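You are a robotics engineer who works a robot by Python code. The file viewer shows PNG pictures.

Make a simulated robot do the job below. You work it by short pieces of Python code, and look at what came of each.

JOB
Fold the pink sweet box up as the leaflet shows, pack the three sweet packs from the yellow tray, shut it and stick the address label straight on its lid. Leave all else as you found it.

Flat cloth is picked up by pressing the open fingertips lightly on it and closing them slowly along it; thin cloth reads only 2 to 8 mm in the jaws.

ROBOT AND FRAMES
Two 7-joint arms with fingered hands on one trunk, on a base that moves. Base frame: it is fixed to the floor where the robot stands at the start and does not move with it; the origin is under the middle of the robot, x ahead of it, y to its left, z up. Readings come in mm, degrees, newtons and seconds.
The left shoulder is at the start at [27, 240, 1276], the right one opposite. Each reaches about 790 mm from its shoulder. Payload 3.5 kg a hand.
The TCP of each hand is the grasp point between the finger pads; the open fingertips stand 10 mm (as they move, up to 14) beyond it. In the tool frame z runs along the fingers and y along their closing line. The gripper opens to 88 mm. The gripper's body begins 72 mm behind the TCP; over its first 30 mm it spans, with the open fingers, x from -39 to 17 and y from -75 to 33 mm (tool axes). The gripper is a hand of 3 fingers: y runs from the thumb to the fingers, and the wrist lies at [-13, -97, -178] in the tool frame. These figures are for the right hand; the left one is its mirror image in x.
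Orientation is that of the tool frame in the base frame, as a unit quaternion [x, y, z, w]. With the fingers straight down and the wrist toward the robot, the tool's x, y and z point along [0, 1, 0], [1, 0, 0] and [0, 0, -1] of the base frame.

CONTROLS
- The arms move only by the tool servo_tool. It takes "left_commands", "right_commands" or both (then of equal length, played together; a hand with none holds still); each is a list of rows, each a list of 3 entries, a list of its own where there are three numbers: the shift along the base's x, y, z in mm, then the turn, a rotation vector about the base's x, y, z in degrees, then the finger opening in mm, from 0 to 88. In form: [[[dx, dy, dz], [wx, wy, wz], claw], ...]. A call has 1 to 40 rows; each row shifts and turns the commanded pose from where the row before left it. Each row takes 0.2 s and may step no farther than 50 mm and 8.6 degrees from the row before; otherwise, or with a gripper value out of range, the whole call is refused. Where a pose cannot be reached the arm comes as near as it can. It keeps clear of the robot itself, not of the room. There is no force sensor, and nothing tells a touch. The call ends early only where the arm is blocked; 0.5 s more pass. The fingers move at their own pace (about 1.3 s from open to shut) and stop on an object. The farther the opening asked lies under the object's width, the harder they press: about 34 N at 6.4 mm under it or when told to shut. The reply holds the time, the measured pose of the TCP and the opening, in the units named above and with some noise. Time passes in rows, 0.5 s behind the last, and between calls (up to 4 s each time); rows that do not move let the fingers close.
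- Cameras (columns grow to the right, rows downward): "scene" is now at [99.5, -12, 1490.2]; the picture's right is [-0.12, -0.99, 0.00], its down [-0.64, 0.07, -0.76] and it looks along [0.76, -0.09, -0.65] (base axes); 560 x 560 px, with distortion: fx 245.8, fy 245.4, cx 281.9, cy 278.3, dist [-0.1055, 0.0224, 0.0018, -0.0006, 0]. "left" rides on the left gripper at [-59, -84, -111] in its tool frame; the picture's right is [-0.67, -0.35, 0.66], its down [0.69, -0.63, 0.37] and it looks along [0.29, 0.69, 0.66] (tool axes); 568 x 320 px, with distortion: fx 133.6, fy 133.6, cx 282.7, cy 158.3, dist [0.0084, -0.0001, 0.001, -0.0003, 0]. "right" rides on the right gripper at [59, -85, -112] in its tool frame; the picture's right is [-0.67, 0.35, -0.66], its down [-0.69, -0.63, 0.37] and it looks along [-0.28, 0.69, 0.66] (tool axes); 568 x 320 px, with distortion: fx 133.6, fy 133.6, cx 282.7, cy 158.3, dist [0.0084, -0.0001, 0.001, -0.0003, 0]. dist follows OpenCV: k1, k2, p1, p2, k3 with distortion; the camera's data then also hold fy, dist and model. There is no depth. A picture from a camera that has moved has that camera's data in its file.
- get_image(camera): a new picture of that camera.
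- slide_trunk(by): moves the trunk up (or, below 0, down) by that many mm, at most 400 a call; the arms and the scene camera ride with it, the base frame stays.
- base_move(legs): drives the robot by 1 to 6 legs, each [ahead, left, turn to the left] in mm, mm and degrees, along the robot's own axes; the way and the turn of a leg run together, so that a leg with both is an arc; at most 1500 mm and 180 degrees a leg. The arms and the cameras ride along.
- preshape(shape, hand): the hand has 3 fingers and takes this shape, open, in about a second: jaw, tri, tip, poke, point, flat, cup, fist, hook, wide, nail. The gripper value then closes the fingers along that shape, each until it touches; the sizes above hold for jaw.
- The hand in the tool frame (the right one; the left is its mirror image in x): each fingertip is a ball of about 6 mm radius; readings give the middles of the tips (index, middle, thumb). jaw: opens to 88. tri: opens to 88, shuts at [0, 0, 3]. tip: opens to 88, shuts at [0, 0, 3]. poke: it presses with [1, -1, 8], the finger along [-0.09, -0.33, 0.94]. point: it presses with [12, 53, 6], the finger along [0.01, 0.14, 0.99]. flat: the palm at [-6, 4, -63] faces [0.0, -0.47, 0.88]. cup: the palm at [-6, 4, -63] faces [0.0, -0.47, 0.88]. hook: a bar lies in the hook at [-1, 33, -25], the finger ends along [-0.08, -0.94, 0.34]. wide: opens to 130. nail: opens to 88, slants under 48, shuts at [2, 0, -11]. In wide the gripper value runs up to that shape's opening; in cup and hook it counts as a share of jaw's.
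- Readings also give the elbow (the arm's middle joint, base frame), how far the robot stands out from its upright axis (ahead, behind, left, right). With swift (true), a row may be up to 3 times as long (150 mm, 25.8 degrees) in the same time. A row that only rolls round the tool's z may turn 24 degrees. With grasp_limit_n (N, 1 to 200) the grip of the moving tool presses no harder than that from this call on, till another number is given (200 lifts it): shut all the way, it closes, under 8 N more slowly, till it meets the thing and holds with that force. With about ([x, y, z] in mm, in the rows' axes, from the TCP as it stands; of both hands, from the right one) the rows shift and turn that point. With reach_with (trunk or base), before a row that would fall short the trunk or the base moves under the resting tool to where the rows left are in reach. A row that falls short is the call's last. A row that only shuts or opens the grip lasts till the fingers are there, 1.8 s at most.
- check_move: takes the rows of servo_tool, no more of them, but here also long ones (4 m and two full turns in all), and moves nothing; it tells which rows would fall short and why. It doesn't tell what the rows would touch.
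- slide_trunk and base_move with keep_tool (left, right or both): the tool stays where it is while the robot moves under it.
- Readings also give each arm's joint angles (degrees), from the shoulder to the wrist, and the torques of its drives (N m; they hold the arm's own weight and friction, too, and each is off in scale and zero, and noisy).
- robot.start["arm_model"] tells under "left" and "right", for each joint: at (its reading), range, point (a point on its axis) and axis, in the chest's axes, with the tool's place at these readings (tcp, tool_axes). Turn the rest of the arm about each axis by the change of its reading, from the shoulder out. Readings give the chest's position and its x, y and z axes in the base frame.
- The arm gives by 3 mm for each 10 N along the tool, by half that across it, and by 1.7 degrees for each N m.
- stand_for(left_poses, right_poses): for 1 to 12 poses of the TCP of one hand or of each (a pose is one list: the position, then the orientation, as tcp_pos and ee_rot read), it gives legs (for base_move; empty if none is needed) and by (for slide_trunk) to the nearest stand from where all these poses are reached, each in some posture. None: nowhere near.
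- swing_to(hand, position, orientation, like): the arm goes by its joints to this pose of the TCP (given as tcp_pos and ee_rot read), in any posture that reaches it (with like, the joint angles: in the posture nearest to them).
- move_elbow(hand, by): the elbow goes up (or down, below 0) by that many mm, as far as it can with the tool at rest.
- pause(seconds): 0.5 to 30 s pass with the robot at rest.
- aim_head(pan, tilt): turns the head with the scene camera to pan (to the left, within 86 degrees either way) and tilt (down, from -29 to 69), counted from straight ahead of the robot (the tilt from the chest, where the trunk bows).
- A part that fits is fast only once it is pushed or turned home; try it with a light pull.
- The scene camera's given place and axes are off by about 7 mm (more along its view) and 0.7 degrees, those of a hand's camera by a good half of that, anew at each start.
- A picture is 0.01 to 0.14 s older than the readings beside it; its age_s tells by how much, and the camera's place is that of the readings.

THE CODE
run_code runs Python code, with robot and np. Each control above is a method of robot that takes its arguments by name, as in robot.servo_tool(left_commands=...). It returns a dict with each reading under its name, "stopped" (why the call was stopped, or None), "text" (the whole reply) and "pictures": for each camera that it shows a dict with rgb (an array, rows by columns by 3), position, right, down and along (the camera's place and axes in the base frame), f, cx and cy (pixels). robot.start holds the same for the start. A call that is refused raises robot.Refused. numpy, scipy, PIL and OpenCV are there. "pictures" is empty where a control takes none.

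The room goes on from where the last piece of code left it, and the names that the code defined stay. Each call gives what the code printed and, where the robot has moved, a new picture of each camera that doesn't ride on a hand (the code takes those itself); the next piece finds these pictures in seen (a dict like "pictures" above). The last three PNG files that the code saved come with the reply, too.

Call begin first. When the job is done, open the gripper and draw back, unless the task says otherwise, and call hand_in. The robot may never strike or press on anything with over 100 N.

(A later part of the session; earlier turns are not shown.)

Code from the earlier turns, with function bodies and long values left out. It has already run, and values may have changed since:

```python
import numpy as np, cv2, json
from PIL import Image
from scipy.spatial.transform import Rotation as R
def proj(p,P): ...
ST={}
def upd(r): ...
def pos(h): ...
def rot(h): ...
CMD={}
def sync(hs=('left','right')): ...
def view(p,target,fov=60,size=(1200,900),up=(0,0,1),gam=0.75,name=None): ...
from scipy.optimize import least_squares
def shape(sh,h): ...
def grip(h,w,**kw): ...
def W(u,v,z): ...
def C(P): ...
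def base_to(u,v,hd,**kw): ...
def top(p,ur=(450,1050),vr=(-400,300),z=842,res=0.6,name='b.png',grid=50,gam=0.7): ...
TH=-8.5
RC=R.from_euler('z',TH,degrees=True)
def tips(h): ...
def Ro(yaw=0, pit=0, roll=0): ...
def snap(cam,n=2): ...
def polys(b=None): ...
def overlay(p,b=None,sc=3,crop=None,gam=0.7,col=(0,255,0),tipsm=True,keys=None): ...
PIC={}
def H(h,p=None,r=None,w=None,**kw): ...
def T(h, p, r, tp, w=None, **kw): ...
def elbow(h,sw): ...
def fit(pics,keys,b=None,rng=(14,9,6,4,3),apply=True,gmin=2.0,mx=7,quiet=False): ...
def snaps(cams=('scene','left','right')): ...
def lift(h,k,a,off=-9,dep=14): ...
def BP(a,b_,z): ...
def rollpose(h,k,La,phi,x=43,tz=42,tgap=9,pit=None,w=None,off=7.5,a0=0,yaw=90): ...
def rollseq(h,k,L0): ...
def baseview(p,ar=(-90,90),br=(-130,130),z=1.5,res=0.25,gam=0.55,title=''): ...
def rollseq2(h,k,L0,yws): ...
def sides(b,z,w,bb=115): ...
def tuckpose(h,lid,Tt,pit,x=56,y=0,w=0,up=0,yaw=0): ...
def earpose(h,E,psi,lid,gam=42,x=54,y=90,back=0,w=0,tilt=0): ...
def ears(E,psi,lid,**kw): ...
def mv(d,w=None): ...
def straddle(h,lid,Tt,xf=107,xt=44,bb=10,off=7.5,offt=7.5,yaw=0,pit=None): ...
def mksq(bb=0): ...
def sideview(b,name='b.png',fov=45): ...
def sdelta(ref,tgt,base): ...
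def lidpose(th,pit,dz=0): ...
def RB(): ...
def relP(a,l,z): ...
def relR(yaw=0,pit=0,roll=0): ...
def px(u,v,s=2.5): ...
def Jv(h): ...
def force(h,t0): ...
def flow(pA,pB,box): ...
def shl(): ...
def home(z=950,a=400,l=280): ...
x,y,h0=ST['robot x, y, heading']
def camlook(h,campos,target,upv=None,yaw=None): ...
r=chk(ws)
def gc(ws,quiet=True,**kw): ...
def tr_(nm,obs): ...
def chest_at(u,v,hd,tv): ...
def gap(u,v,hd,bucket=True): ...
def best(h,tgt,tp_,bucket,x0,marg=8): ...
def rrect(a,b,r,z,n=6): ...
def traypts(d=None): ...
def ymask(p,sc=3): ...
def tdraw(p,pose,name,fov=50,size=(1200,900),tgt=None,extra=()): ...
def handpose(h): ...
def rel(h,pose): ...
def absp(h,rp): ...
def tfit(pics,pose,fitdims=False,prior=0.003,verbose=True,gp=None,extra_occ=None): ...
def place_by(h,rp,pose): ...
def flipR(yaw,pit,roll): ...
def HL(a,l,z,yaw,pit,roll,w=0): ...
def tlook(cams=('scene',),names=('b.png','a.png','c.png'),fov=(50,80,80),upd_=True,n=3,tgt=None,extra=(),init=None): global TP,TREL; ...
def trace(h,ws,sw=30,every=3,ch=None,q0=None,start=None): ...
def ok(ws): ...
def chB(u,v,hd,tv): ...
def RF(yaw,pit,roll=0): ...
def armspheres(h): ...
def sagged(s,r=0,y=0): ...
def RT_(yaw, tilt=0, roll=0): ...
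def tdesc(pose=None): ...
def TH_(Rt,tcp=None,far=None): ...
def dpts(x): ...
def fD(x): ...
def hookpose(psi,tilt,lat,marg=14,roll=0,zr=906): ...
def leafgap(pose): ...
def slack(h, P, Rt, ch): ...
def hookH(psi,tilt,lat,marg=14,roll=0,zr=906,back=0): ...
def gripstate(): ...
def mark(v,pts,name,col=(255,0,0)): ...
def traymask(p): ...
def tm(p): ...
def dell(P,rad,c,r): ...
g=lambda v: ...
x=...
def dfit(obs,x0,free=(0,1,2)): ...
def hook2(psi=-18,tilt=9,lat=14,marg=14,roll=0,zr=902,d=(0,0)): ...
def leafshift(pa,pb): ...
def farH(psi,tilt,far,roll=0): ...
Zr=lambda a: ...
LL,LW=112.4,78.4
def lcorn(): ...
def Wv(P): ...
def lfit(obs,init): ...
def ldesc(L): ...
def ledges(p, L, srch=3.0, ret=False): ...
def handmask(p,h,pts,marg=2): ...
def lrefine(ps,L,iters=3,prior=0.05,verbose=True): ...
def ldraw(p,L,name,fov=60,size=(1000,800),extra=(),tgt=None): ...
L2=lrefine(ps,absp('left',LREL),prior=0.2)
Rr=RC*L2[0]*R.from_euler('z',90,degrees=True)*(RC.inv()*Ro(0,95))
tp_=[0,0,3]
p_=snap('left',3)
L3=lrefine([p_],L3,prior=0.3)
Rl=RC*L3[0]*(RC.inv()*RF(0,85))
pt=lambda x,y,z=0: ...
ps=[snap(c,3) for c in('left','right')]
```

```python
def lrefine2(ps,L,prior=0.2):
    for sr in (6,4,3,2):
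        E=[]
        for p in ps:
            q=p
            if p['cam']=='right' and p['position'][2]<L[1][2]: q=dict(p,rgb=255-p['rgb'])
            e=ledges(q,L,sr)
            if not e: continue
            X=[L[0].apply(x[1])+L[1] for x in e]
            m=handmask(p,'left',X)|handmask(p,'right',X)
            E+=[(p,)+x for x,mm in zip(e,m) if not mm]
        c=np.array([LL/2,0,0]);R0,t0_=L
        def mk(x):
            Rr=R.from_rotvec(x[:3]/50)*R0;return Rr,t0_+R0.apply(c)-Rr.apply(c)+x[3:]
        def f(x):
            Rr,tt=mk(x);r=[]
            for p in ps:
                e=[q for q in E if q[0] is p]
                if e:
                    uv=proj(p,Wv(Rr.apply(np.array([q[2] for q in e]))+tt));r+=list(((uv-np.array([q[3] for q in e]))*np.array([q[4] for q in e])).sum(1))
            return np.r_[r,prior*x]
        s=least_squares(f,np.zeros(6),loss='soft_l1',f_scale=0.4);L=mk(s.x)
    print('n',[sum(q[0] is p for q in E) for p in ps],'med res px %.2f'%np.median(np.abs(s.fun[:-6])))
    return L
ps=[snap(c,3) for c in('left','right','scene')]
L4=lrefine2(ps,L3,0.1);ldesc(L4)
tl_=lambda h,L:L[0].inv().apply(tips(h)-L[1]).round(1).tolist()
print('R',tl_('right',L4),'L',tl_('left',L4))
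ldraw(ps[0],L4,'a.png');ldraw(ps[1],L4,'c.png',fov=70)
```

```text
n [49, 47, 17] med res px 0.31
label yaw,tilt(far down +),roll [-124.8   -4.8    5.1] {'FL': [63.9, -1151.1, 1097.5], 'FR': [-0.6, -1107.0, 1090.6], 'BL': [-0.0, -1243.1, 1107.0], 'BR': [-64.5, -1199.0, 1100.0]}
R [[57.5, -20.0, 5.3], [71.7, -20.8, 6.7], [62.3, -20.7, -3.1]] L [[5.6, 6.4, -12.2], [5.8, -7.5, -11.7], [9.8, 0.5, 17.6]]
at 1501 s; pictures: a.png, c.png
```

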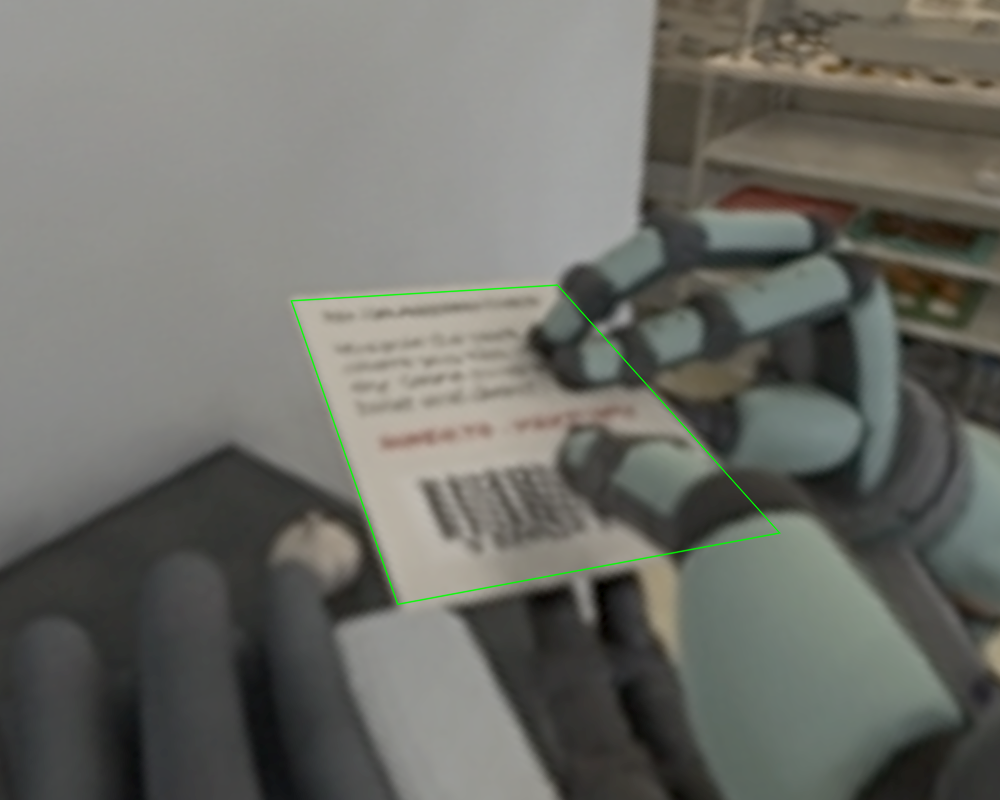

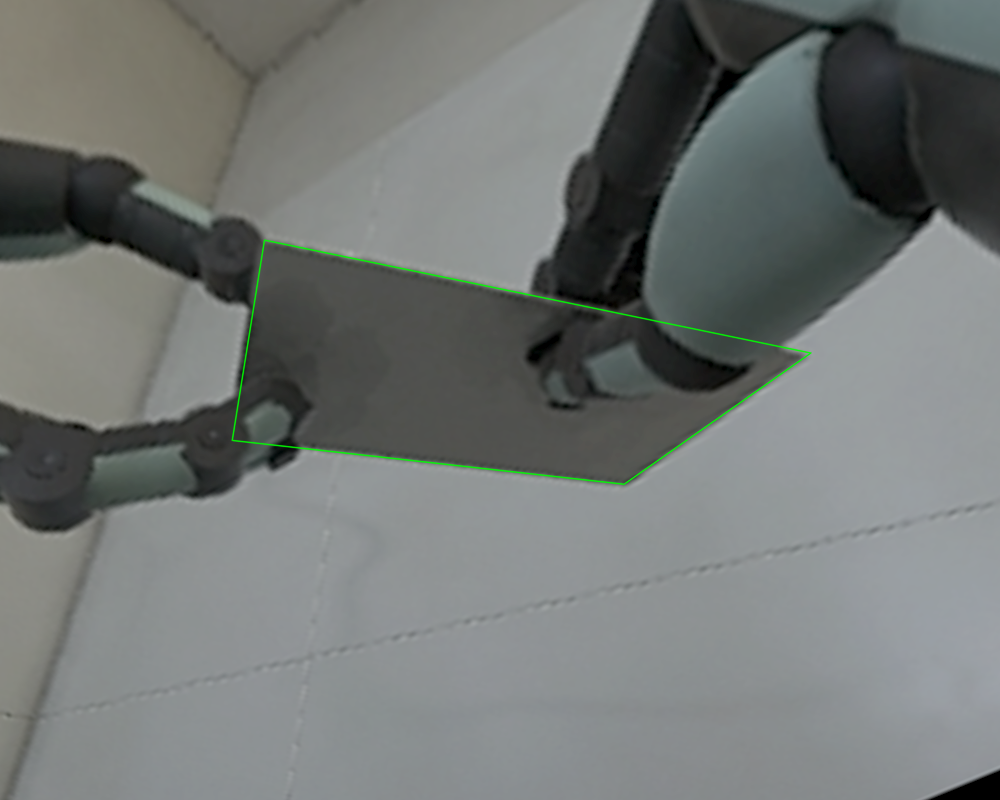

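```python
Rl=RC*L4[0]*(RC.inv()*RF(0,86))
pt=lambda x,y,z=0:L4[0].apply([x,y,z])+L4[1]
gc([T('left',pt(13.5,1.5,-0.5),Rl,[0,0,2],18)],step=4,ang=2)
print('L',tl_('left',L4))
grip('left',10,grasp_limit_n=12);grip('left',0);print(ST['left_width'],'L',tl_('left',L4))
p_=snap('left',3);L5=lrefine2([p_],L4,0.3);print('R',tl_('right',L5),'L',tl_('left',L5))
grip('right',26)
ps=[snap(c,3) for c in('left','right','scene')]
L5=lrefine2(ps,L5,0.1);ldesc(L5);print('R',tl_('right',L5),'L',tl_('left',L5))
ldraw(ps[0],L5,'a.png');ldraw(ps[1],L5,'c.png',fov=70)
```

```text
left at [   27.4 -1138.9  1095.3] err [1.1 0.5 0.5] rot err 0.2 w 16.3 sw 71 q [-22, 96, 87, 118, 137, -81, -155]
L [[12.7, 7.0, -15.3], [12.9, -6.9, -15.1], [14.6, 0.6, 14.6]]
0.0 L [[14.2, 4.3, -3.6], [12.1, -9.4, -4.0], [14.3, -0.2, 7.1]]
n [48] med res px 0.17
R [[67.2, -20.3, 3.5], [82.1, -19.7, 5.1], [74.5, -20.6, -4.2]] L [[26.5, 5.8, -8.9], [24.1, -7.7, -10.1], [25.6, 0.9, 1.6]]
n [53, 39, 15] med res px 0.43
label yaw,tilt(far down +),roll [-120.6   -1.6   -1.4] {'FL': [66.1, -1140.7, 1094.6], 'FR': [-1.3, -1100.8, 1096.5], 'BL': [8.8, -1237.4, 1097.7], 'BR': [-58.6, -1197.4, 1099.6]}
R [[62.7, -22.5, 22.0], [78.0, -24.3, 22.1], [68.5, -19.3, -16.1]] L [[21.0, 7.1, -3.7], [19.2, -7.0, -4.5], [19.6, 2.2, 4.2]]
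at 1505 s; pictures: scene, a.png, c.png
```

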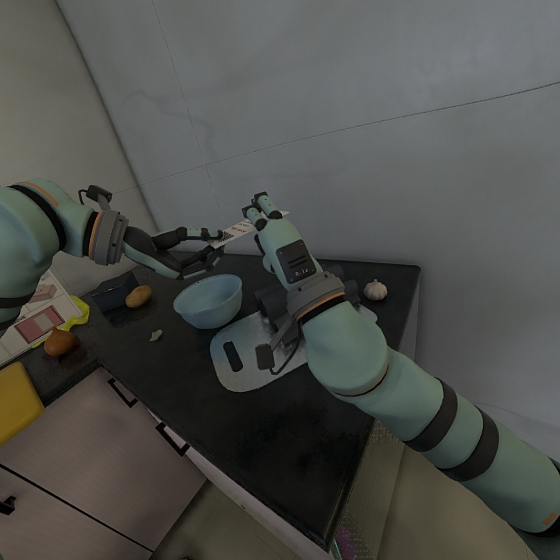

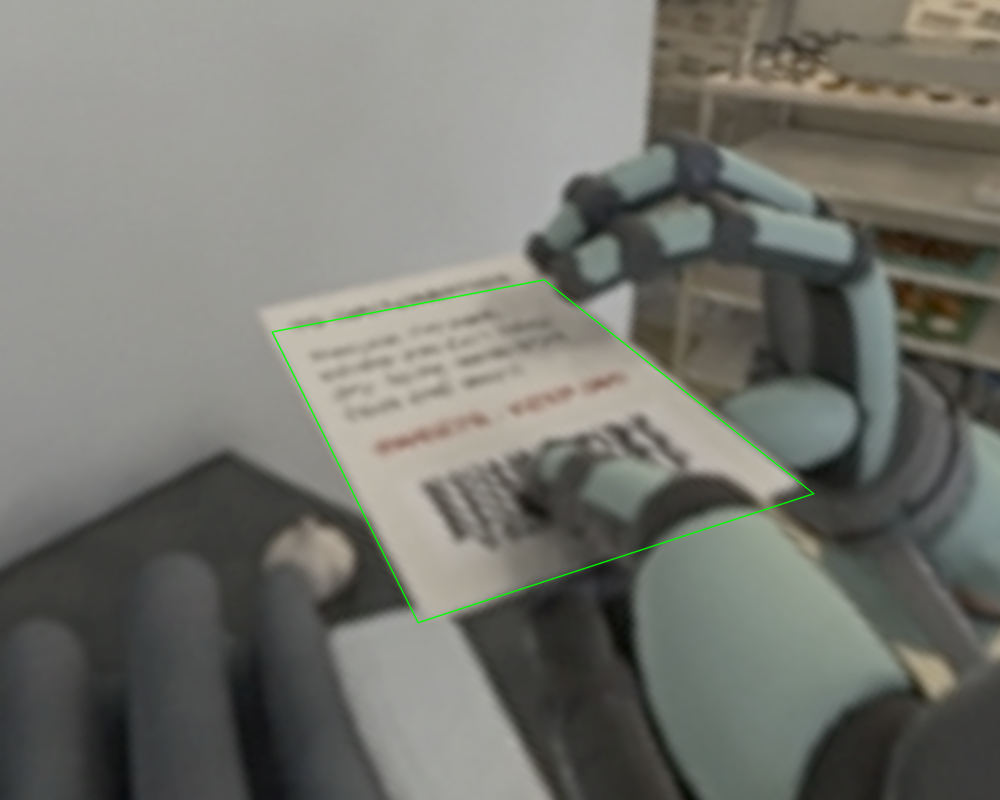

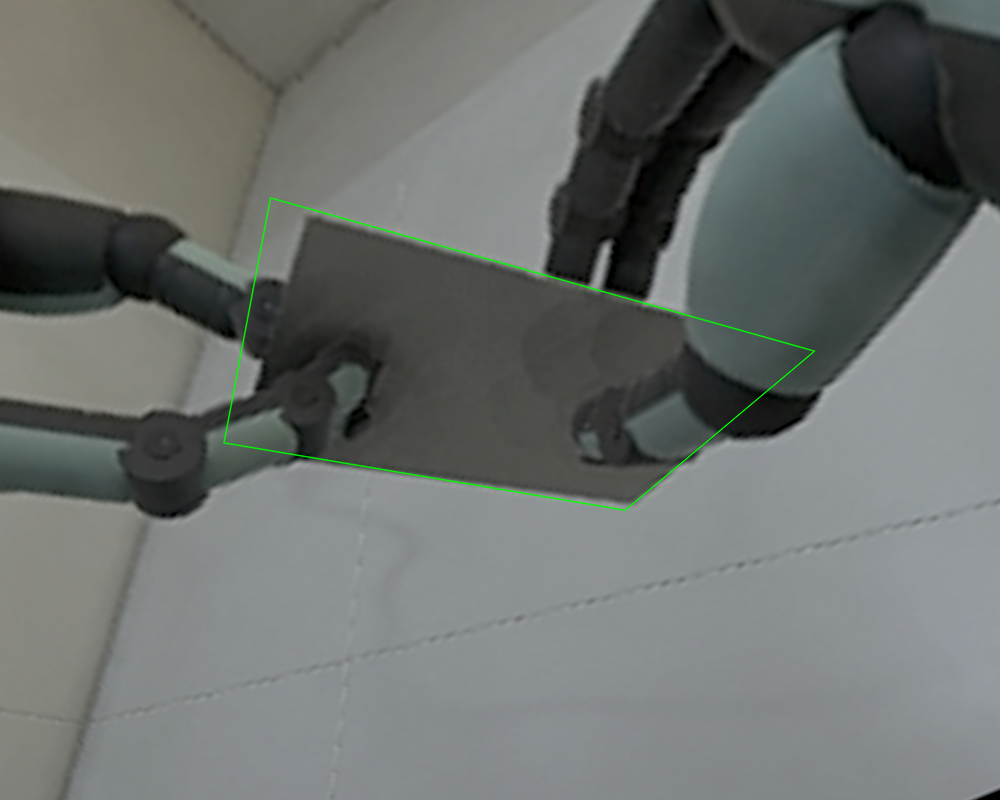

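```python
gc([T('right',pt(62,-60),Rr,tp_,26),T('right',pt(62,-140),Rr,tp_,26)],step=12)
ps=[snap(c,3) for c in('left','right','scene')]
c_=Wv(pt(56,0))
Va=view(ps[0],c_,fov=60,size=(1000,800),name='a.png');Vb=view(ps[2],c_,fov=30,size=(1000,800),name='b.png');Vc=view(ps[1],c_,fov=45,size=(1000,800),name='c.png')
print(ST['left_width'])
```

```text
right at [ -120.8 -1100.   1086.4] err [ 0.4 -0.6 -0.2] rot err 0.3 w 25.2 sw 49 q [80, 14, -47, 120, -35, -42, 92]
0.0
at 1508 s; pictures: scene, a.png, b.png, c.png
```

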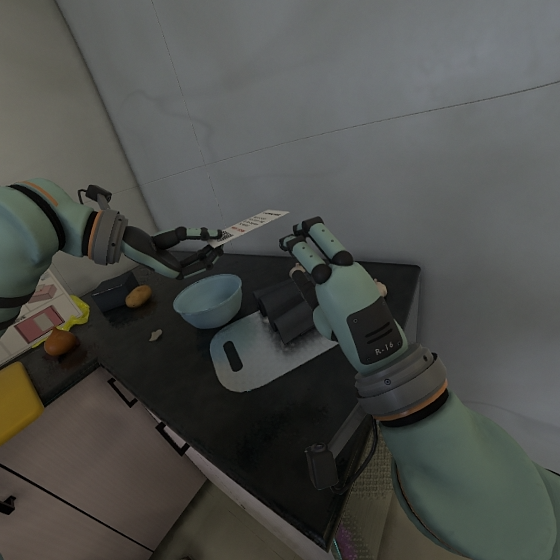

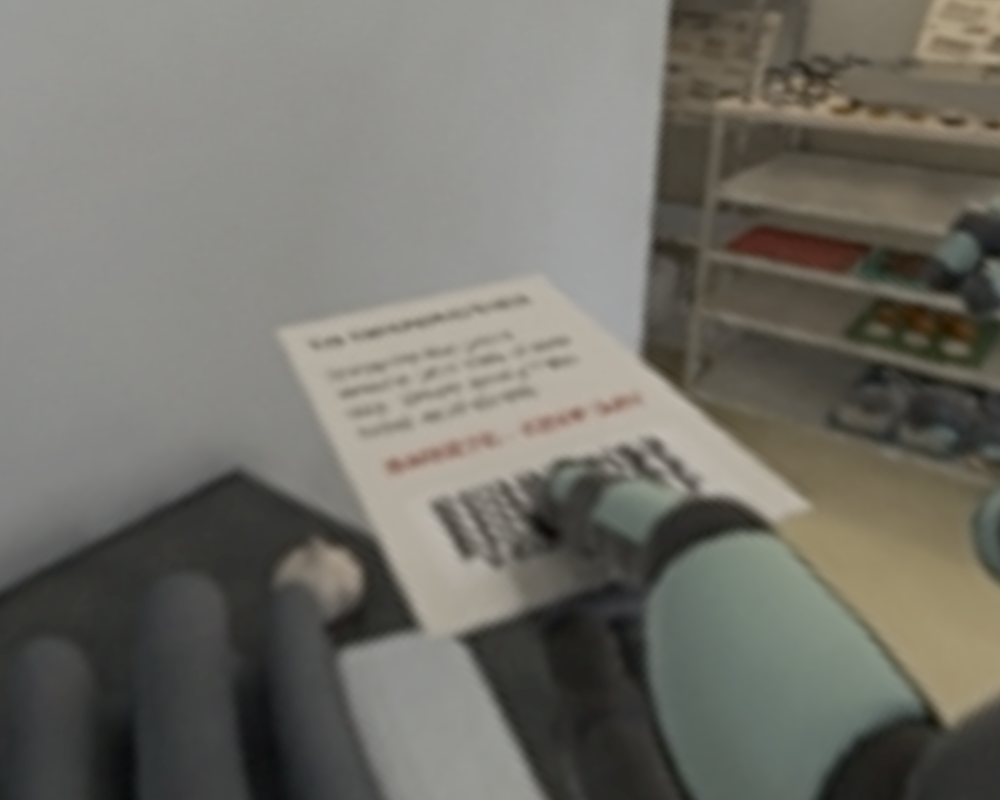

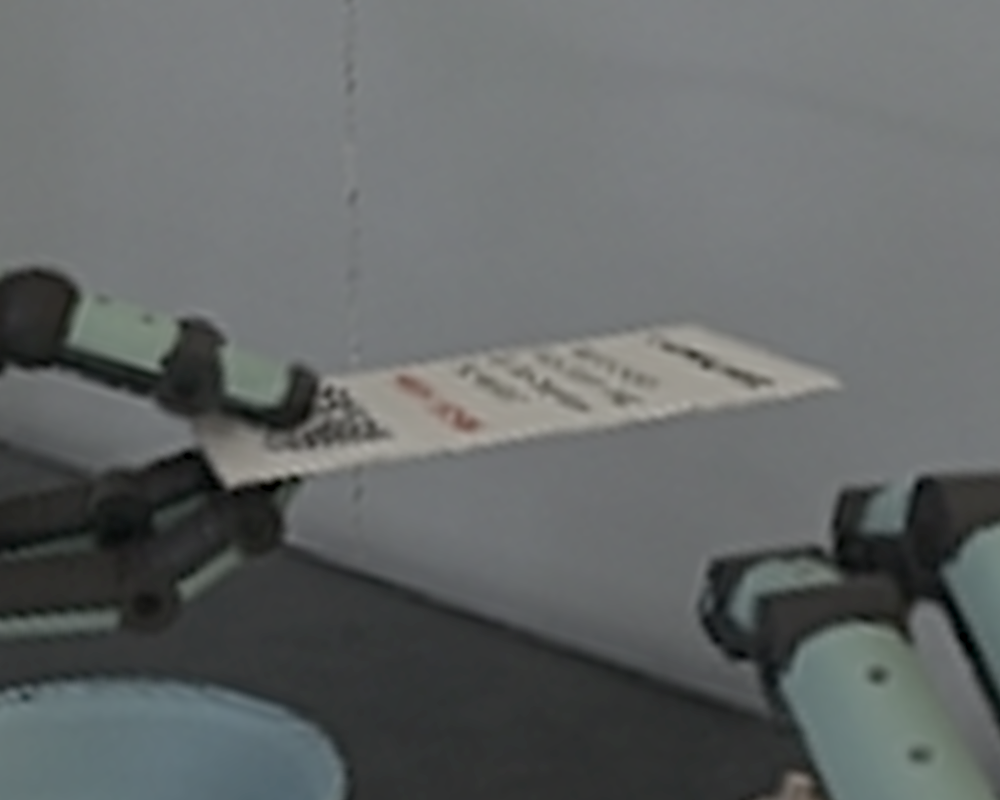

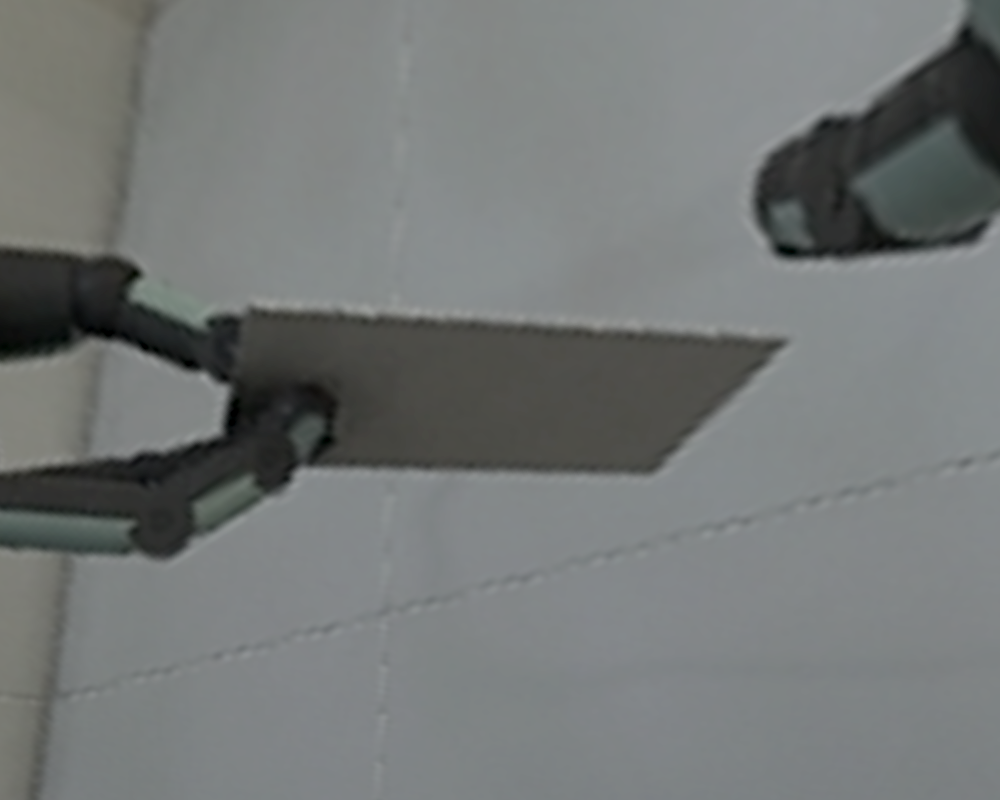

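```python
L6=lfit([(Va,dict(BL=(275,332),BR=(541,275),FR=(813,506),FL=(432,640))),(Vb,dict(BL=(692,322),BR=(846,384),FR=(228,486))),(Vc,dict(FR=(246,310),BR=(790,342),BL=(657,472)))],L4)
ldesc(L6);print(tl_('left',L6));LREL=rel('left',L6)
print('label in tool: rot vs RF(0,90)',((RC.inv()*RF(0,90))*LREL[0]).as_euler('ZYX',degrees=True).round(1))
shl()
```

```text
res [-0.3, -0.2, 0.7, 0.3, -1.4, -0.2, -1.7, -0.4, -1.4, 1.5, -0.6, 1.7, -0.2, 1.7, 1.9, -1.6, 0.8, -2.7, -1.6, -0.6]
label yaw,tilt(far down +),roll [-119.6   -5.2   -2.8] {'FL': [63.1, -1144.4, 1091.5], 'FR': [-4.7, -1105.4, 1095.3], 'BL': [7.8, -1241.7, 1101.7], 'BR': [-60.1, -1202.6, 1105.5]}
[[15.8, 7.6, -2.3], [14.0, -4.6, -2.5], [14.9, 2.6, 5.6]]
label in tool: rot vs RF(0,90) [ 5.2 -3.9 -8.2]
travel [-71.0, 384.0] chest [ 84.   3. 973.] shoulders [[120.0, 243.0, 959.0], [121.0, -236.0, 960.0]] bow 22.3 out [504.0, 265.0, 606.0, 300.0]
at 1508 s; pictures: none, as the robot has not moved
```

```python
gc([H('right',(-330,-1100,1090),Ro(-50,70),20)],step=30)
r=upd(robot.slide_trunk(by=300,keep_tool='both'));sync();CMD['left'][2]=0;print(r['stopped']);shl()
print(ST['left_width'],C(pos('left')),C(pos('right')),C(ST['left_elbow']),C(ST['right_elbow']))
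print(gap(-297.5,-650.4,-90.3).min(),[round(gap(-297.5-200*t,-650.4+60*t,-90.3).min()) for t in (0.1,0.3,0.6,1)])
r=upd(robot.base_move(legs=[[-60,-200,0]]));sync();CMD['left'][2]=0;print(r['stopped'])
x,y,h0=ST['robot x, y, heading'];print('base',C([x,y,0]),h0-TH)
p_=snap('left',3);ldraw(p_,absp('left',LREL),'a.png')
```

```text
right hand would fall short: row 1 (row 1: joint 4 at its end (1 is at the shoulder); short by 80.0 mm and 11.0 degrees; the last pose is in reach with the trunk moved by -50.0 mm; with reach_with the robot looks for a place from which the rows are in reach)
right fingertips at the last pose, as now bent (base frame): [[-480.0, -1047.0, 1107.0], [-493.0, -1054.0, 1107.0], [-491.0, -1038.0, 1071.0]]
Traceback (most recent call last):
  File "code291", line 1, in <module>
    gc([H('right',(-330,-1100,1090),Ro(-50,70),20)],step=30)
    ~~^^^^^^^^^^^^^^^^^^^^^^^^^^^^^^^^^^^^^^^^^^^^^^^^^^^^^^
  File "code197", line 10, in gc
    print(r['text']);raise RuntimeError('check failed, not moved')
                     ^^^^^^^^^^^^^^^^^^^^^^^^^^^^^^^^^^^^^^^^^^^^^
RuntimeError: check failed, not moved
at 1508 s; pictures: scene
```

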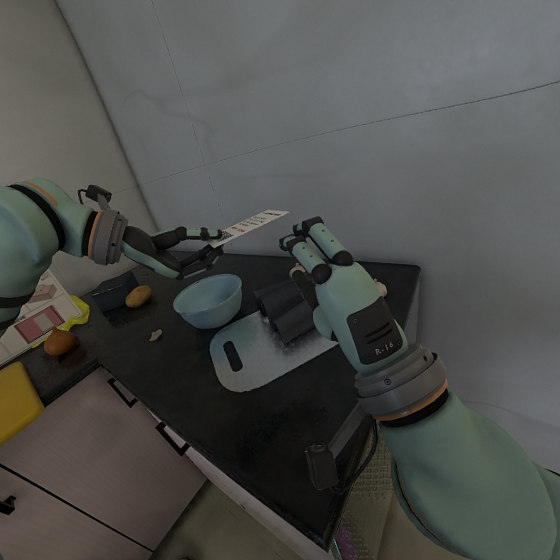

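```python
r=upd(robot.slide_trunk(by=300,keep_tool='both'));sync();CMD['left'][2]=0;print(r['stopped']);shl()
print(ST['left_width'],C(pos('left')),C(pos('right')),C(ST['left_elbow']),C(ST['right_elbow']))
gc([H('right',(-400,-1080,1090),Ro(-60,60),20)],step=30)
print(gap(-297.5,-650.4,-90.3).min(),[round(gap(-297.5-200*t,-650.4+60*t,-90.3).min()) for t in (0.1,0.3,0.6,1)])
r=upd(robot.base_move(legs=[[-60,-200,0]]));sync();CMD['left'][2]=0;print(r['stopped'])
x,y,h0=ST['robot x, y, heading'];print('base',C([x,y,0]),h0-TH)
p_=snap('left',3);ldraw(p_,absp('left',LREL),'a.png')
```

```text
None
travel [-178.0, 277.0] chest [  31.    4. 1096.] shoulders [[69.0, 243.0, 1089.0], [69.0, -236.0, 1090.0]] bow 11.8 out [506.0, 265.0, 609.0, 311.0]
0.0 [   26.7 -1139.6  1093.9] [ -121.6 -1101.4  1087.3] [ 237.3 -722.7 1153.3] [-536.4 -954.2  886. ]
right hand would fall short: row 1 (row 1: joint 4 at its end (1 is at the shoulder); short by 103.0 mm and 17.0 degrees; the last pose is in reach with the trunk moved by 50.0 mm; with reach_with the robot looks for a place from which the rows are in reach)
right fingertips at the last pose, as now bent (base frame): [[-546.0, -1019.0, 1104.0], [-560.0, -1024.0, 1105.0], [-558.0, -1003.0, 1072.0]]
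Traceback (most recent call last):
  File "code292", line 3, in <module>
    gc([H('right',(-400,-1080,1090),Ro(-60,60),20)],step=30)
    ~~^^^^^^^^^^^^^^^^^^^^^^^^^^^^^^^^^^^^^^^^^^^^^^^^^^^^^^
  File "code197", line 10, in gc
    print(r['text']);raise RuntimeError('check failed, not moved')
                     ^^^^^^^^^^^^^^^^^^^^^^^^^^^^^^^^^^^^^^^^^^^^^
RuntimeError: check failed, not moved
at 1510 s; pictures: scene
```

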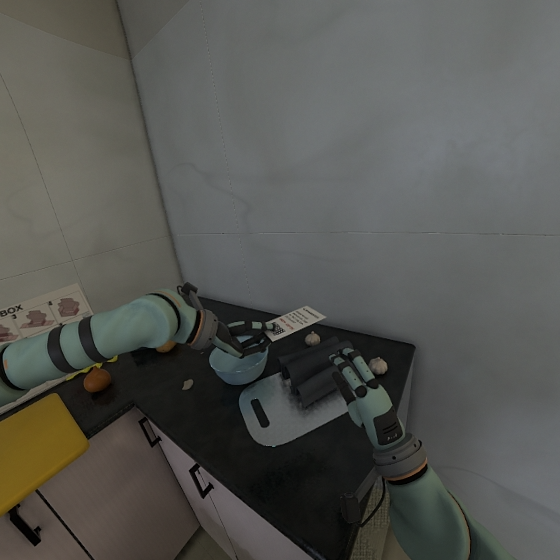

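```python
print([l for l in r['text'].split('\n') if not l.startswith(('left_','right_'))])
ws=[H('right',(-330,-1150,1040),Ro(-55,70),20),H('right',(-520,-1180,1000),Ro(-85,45),20)]
print(ok(ws));gc(ws,step=30)
r=upd(robot.slide_trunk(by=170));sync();CMD['left'][2]=0;print(r['stopped']);shl()
print(ST['left_width'],C(pos('left')),C(pos('right')),C(ST['left_elbow']),C(ST['right_elbow']))
print(gap(-297.5,-650.4,-90.3).min(),[round(gap(-297.5-200*t,-650.4+60*t,-90.3).min()) for t in (0.1,0.3,0.6,1)])
p_=snap('left',3);ldraw(p_,absp('left',LREL),'a.png')
```

```text
['time: 1510.4', 'left hand out of reach, approached as far as the arm can: row 1', 'trunk travel left (down, up): [-178.0, 277.0]', 'robot x, y, heading: [-390.5, -599.2, -98.8]', 'stands out: [506.0, 265.0, 609.0, 311.0]', 'chest position: [-391.6, -630.3, 1096.4]', 'chest axes: [[-0.1496, -0.9673, -0.205], [0.9883, -0.1525, -0.0017], [-0.0296, -0.2028, 0.9788]]', 'head pan, tilt: [35.0, 9.9]']
OK
right at [ -521.4 -1180.5  1001.4] err [-1.4 -0.5  1.4] rot err 0.3 w 20.7 sw 77 q [39, 72, -29, 140, 24, -77, 97]
None
travel [-348.0, 107.0] chest [ -21.    2. 1272.] shoulders [[18.0, 241.0, 1272.0], [18.0, -238.0, 1272.0]] bow 2.0 out [560.0, 265.0, 603.0, 491.0]
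0.0 [   26.  -1139.6  1263.9] [ -521.  -1180.1  1169.2] [ 239.4 -729.1 1295.6] [-712.2 -810.3 1069.9]
9.800480078031342 [16, 27, 45, 72]
at 1517 s; pictures: scene, a.png
```

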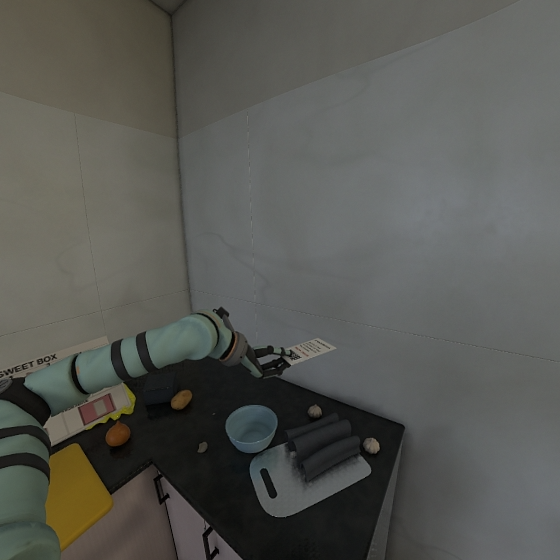

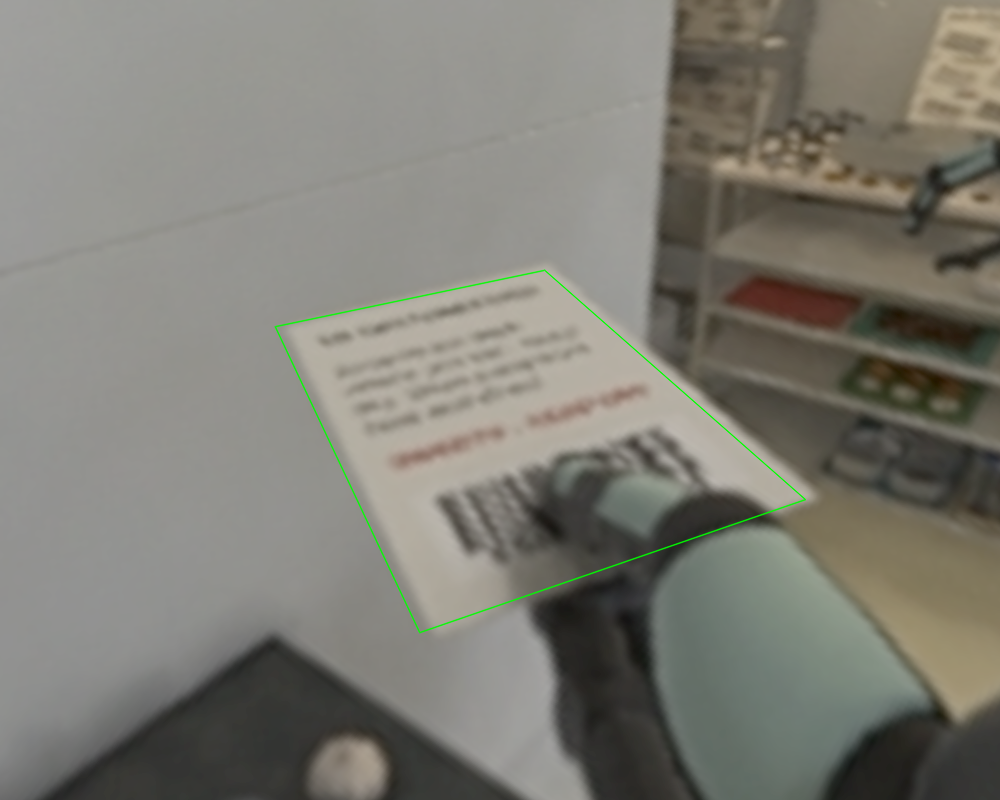

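```python
def syncL(): sync();CMD['left'][2]=0
r=upd(robot.base_move(legs=[[-60,-200,0]]));syncL();print(r['stopped'])
base_to(-580,-540,-90);syncL()
hd=ST['robot x, y, heading'][2]-TH
ws=[H('left',C(relP(490,200,1150)),RF(hd-20,85),0)];print(ok(ws));gc(ws,step=25,ang=4)
elbow('left',50)
base_to(-560,-200,0);syncL()
upd(robot.aim_head(pan=0,tilt=45))
shl();p_=snap('left',3);ldraw(p_,absp('left',LREL),'a.png')
```

```text
None
base [-581.9 -541.9    0. ] -90.1
OK
left at [ -378.9 -1032.6  1148.6] err [ 3.8 -0.3 -1.4] rot err 0.4 w 0.0 sw 76 q [42, 68, -35, 131, 70, -80, -109]
left swivel now 49 [ 1.9 -0.5 -1.8]
base [-563.8 -192.6    0. ] 1.2999999999999998
travel [-346.0, 109.0] chest [ -17.   -1. 1271.] shoulders [[21.0, 238.0, 1271.0], [22.0, -240.0, 1271.0]] bow 2.0 out [560.0, 263.0, 511.0, 492.0]
at 1532 s; pictures: scene, a.png
```

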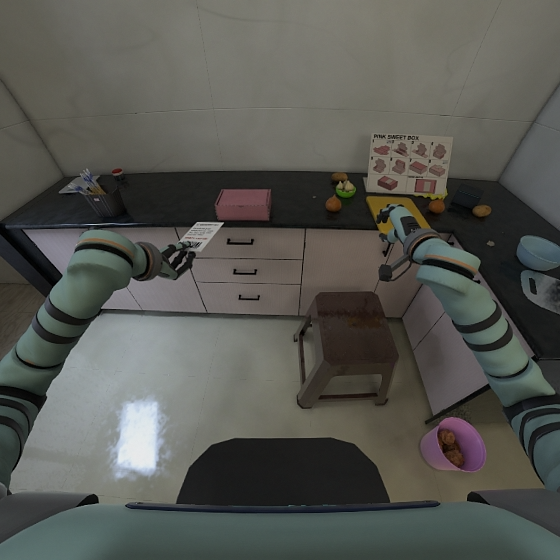

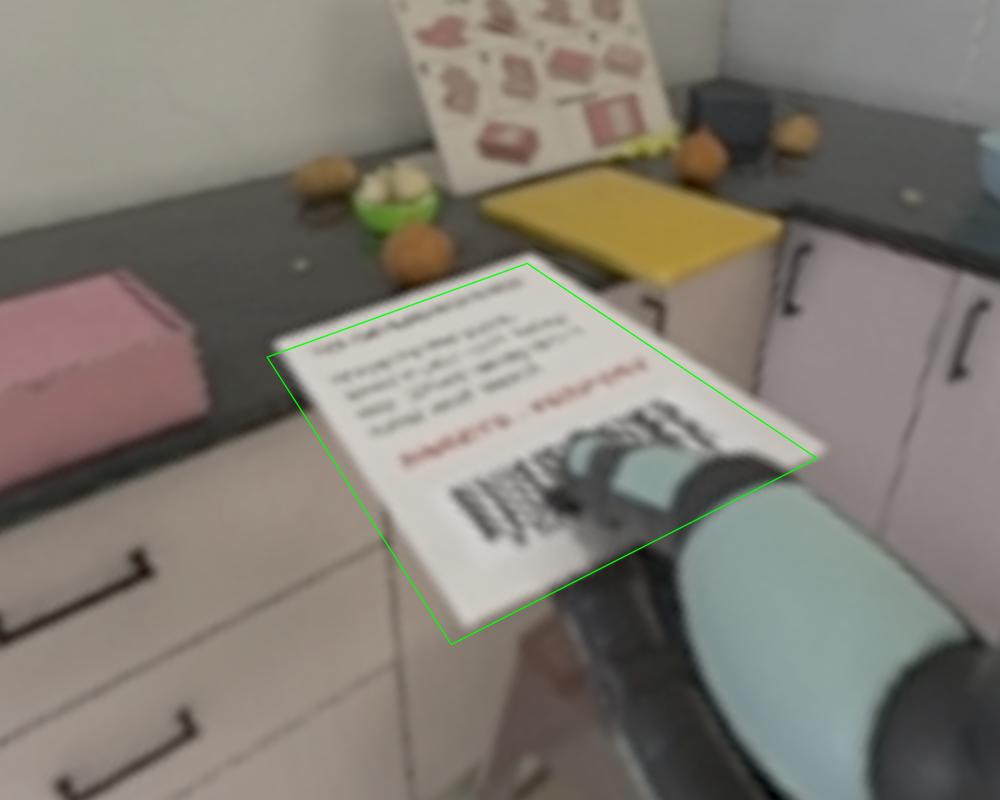

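```python
base_to(-400,60,0);syncL()
base_to(30,50,0);syncL()
upd(robot.aim_head(pan=-8,tilt=55))
print(C(pos('left')),C(pos('right')))
ps=snaps(('scene',))
Image.fromarray(overlay(PIC['scene'],sc=5,crop=(170,170,420,370))).save('b.png')
p_=snap('left',3);ldraw(p_,absp('left',LREL),'a.png')
```

```text
base [-398.    59.7    0. ] 0.3000000000000007
base [33.1 48.7  0. ] -0.6999999999999993
[ 525.6  244.9 1149.8] [ 561.7 -179.9 1169.8]
at 1540 s; pictures: scene, b.png, a.png
```

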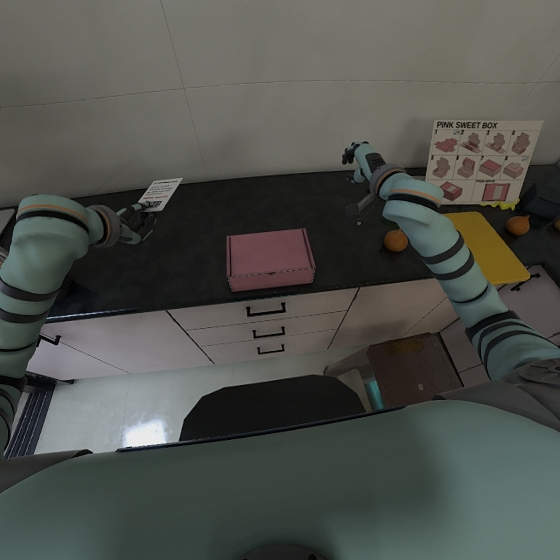

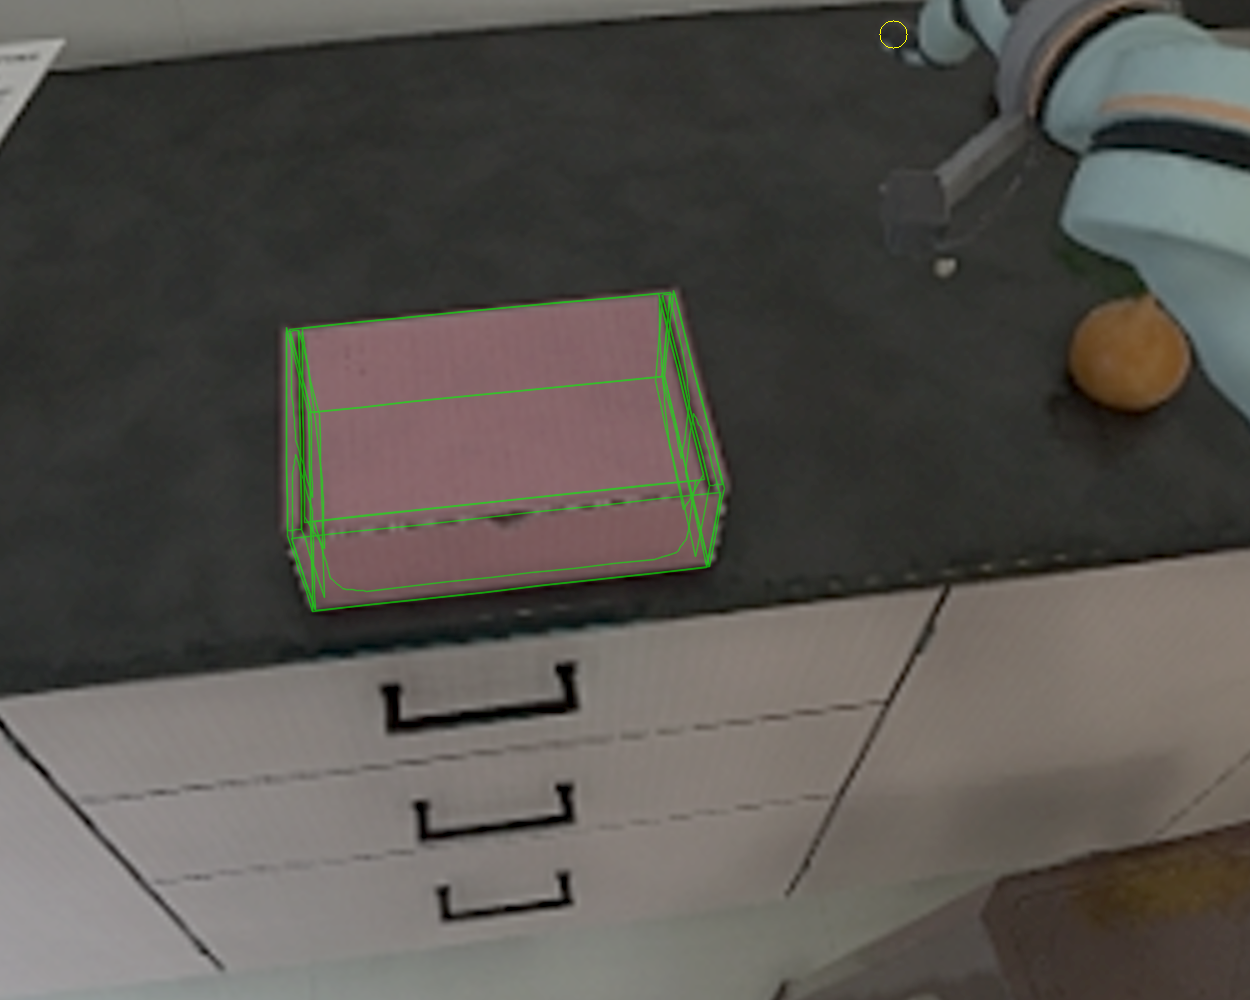

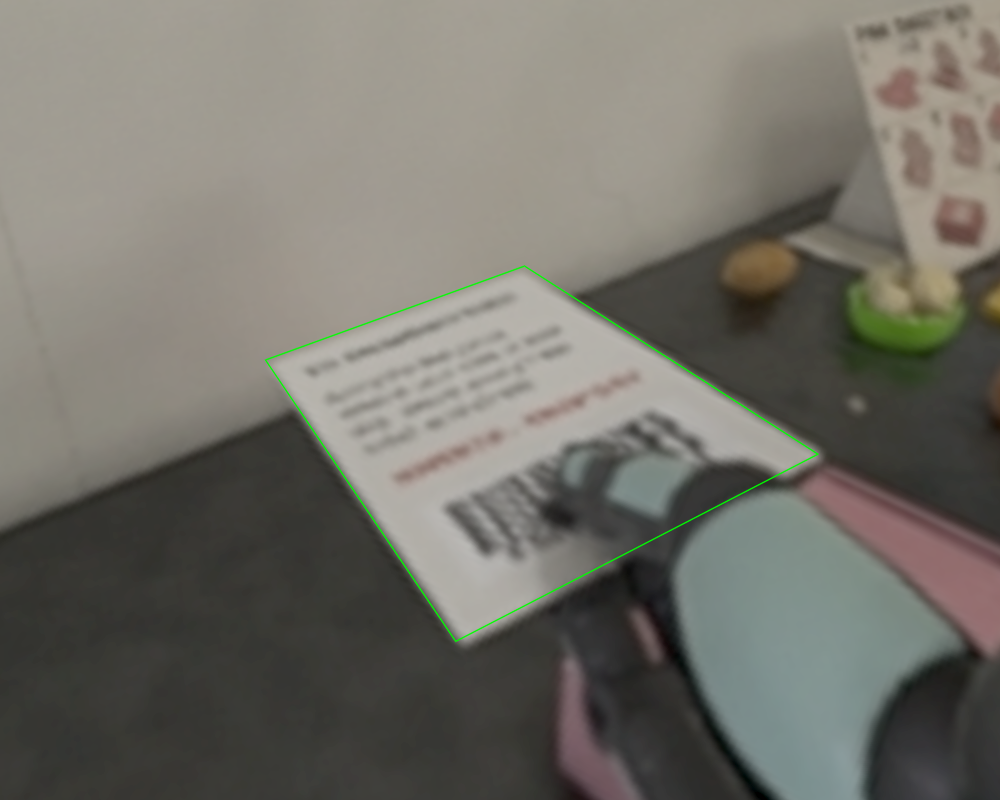

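```python
shape('right','poke')
gc([H('right',(600,-200,1080),Ro(60,20))],step=30)
ps=snaps(('scene','right'))
fit(ps,['u','v','yaw'],rng=(5,4,3))
print(BP(0,0,0),BP(10,0,0),BP(0,10,0));PO=polys()
for k in('lid','F','B','L','R'): print(k,PO[k].round(1).tolist())
Image.fromarray(overlay(PIC['right'],sc=2,keys=['lid','F','L','R','B'])).save('b.png')
top(PIC['scene'],(450,660),(-160,160),z=933,res=0.3,name='a.png',grid=20)
```

```text
Traceback (most recent call last):
  File "code296", line 1, in <module>
    shape('right','poke')
    ~~~~~^^^^^^^^^^^^^^^^
  File "code19", line 26, in shape
    r=upd(robot.preshape(shape=sh,hand=h));CMD[h][2]=130 if sh=='wide' else 88
          ~~~~~~~~~~~~~~^^^^^^^^^^^^^^^^^
Refused: no such shape or hand
at 1540 s; pictures: none, as the robot has not moved
```

```python
shape('poke','right');print(CMD['right'][2],ST['right_width'],ST['left_width'],CMD['left'][2])
gc([H('right',(600,-200,1080),Ro(60,20))],step=30)
ps=snaps(('scene','right'))
fit(ps,['u','v','yaw'],rng=(5,4,3))
print(BP(0,0,0),BP(10,0,0),BP(0,10,0));PO=polys()
for k in('lid','F','B','L','R'): print(k,PO[k].round(1).tolist())
Image.fromarray(overlay(PIC['right'],sc=2,keys=['lid','F','L','R','B'])).save('b.png')
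top(PIC['scene'],(450,660),(-160,160),z=933,res=0.3,name='a.png',grid=20)
print(rot('right').inv().apply(np.array([W(*t) for t in tips('right')])-pos('right')).round(1))
```

```text
88 0.0 0.0 0
right at [ 599.3 -200.6 1079.5] err [-0.7 -0.6 -0.5] rot err 0.3 w 0.0 sw 70 q [49, 58, -35, 77, 128, -65, -33]
fit {'u': 553.6, 'v': 1.0, 'yaw': -1.0} med res 0.56 n 647
[553.6   1.  853.5] [563.6   0.9 853.5] [553.8  11.  853.5]
lid [[627.3, -108.3, 931.0], [484.7, -105.8, 932.2], [488.6, 110.2, 932.2], [631.2, 107.7, 931.0]]
F [[480.7, 117.9, 853.5], [480.6, 117.9, 930.0], [476.4, -113.1, 930.0], [476.5, -113.1, 853.5]]
B [[626.5, -115.6, 853.5], [627.2, -115.6, 931.0], [631.3, 115.0, 931.0], [630.6, 115.0, 853.5]]
L [[630.7, 116.7, 853.5], [630.7, 116.7, 933.2], [480.7, 119.4, 933.2], [480.7, 119.4, 853.5]]
R [[476.5, -114.6, 853.5], [476.5, -114.6, 933.2], [626.5, -117.3, 933.2], [626.5, -117.3, 853.5]]
[[  2.4  -0.1   2.9]
 [ -8.4  -4.1 -39.2]
 [  5.4  -1.7 -35.4]]
at 1544 s; pictures: scene, b.png, a.png
```

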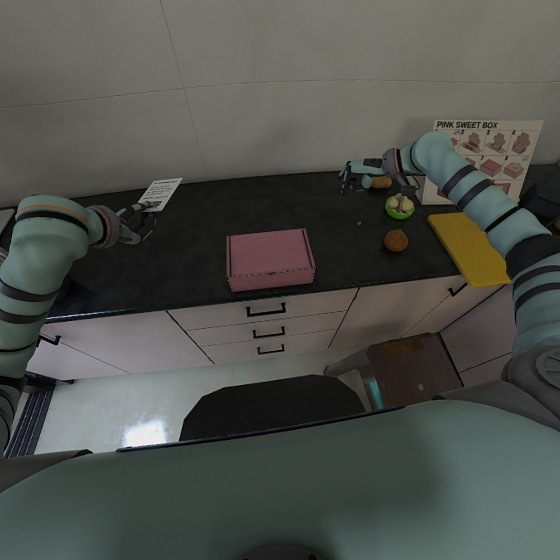

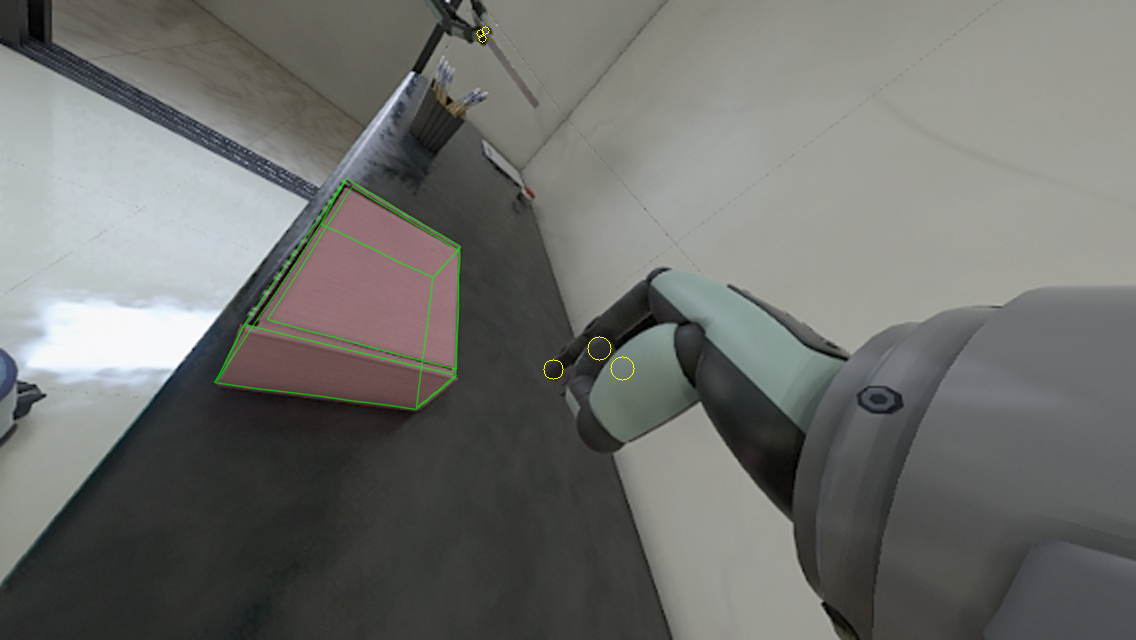

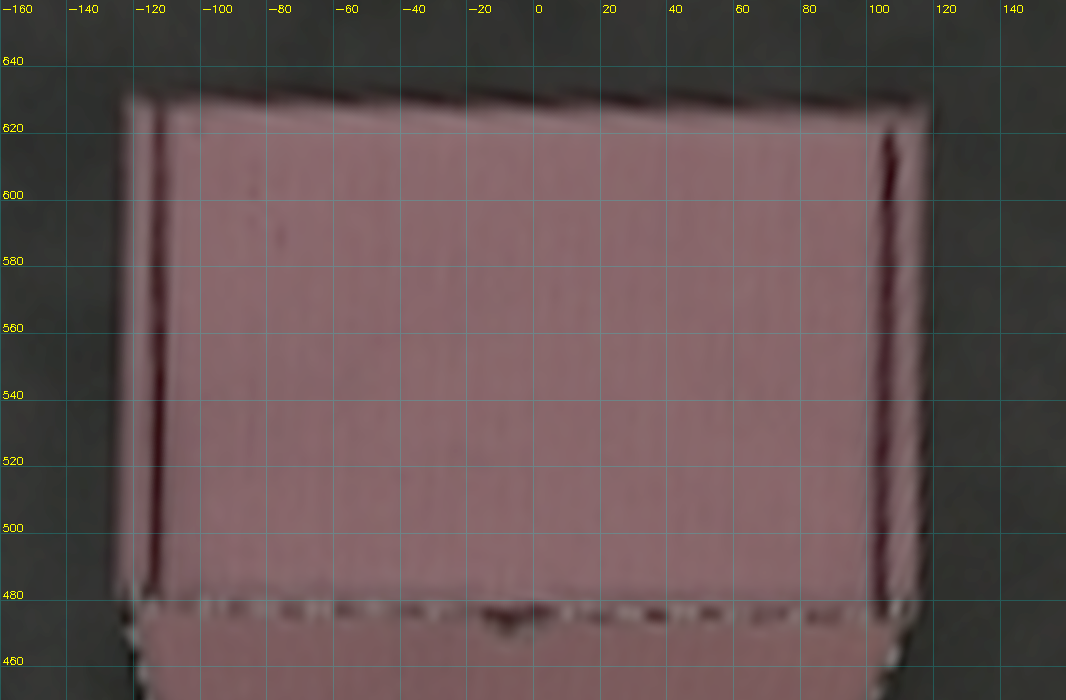

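```python
LYAW=-1.1;LCEN=np.array([554,-18.,933.5]);LAX=np.array([np.cos(np.radians(LYAW)),np.sin(np.radians(LYAW)),0]);LFAR=LCEN+LL/2*LAX
def lpose(al,dz=0,d=(0,0),dyaw=0,roll=0):
    Rl_=R.from_euler('ZYX',[LYAW+dyaw,al,roll],degrees=True);return Rl_,LFAR+np.r_[d,dz]-Rl_.apply([LL,0,0])
def LH(al,dz=0,w=0,**kw):
    P,Rh_=place_by('left',LREL,lpose(al,dz,**kw));return H('left',P,Rh_,w)
ws=[LH(10,120,d=(0,80)),LH(18,40),LH(18,22)]
print(ok(ws+[LH(18,0)]))
gc(ws,step=20,ang=4)
print(C(ST['left_elbow']))
ps=snaps(('left','right','scene'))
L7=absp('left',LREL)
LT=[(lpose(0)[0].apply(np.array([lcorn()[k] for k in('FL','BL','BR','FR')]))+lpose(0)[1],(0,128,255))]
ldraw(ps[0],L7,'a.png',fov=75,extra=LT);ldraw(ps[1],L7,'b.png',fov=45,extra=LT);ldraw(ps[2],L7,'c.png',fov=28,extra=LT)
```

```text
OK
left at [513.3 -15.3 987.9] err [-2.3 -1.3  1.3] rot err 0.5 w 0.0 sw 54 q [57, 8, -61, 90, 61, -118, -73]
[ 315.4  252.1 1105.4]
at 1547 s; pictures: scene, a.png, b.png, c.png
```

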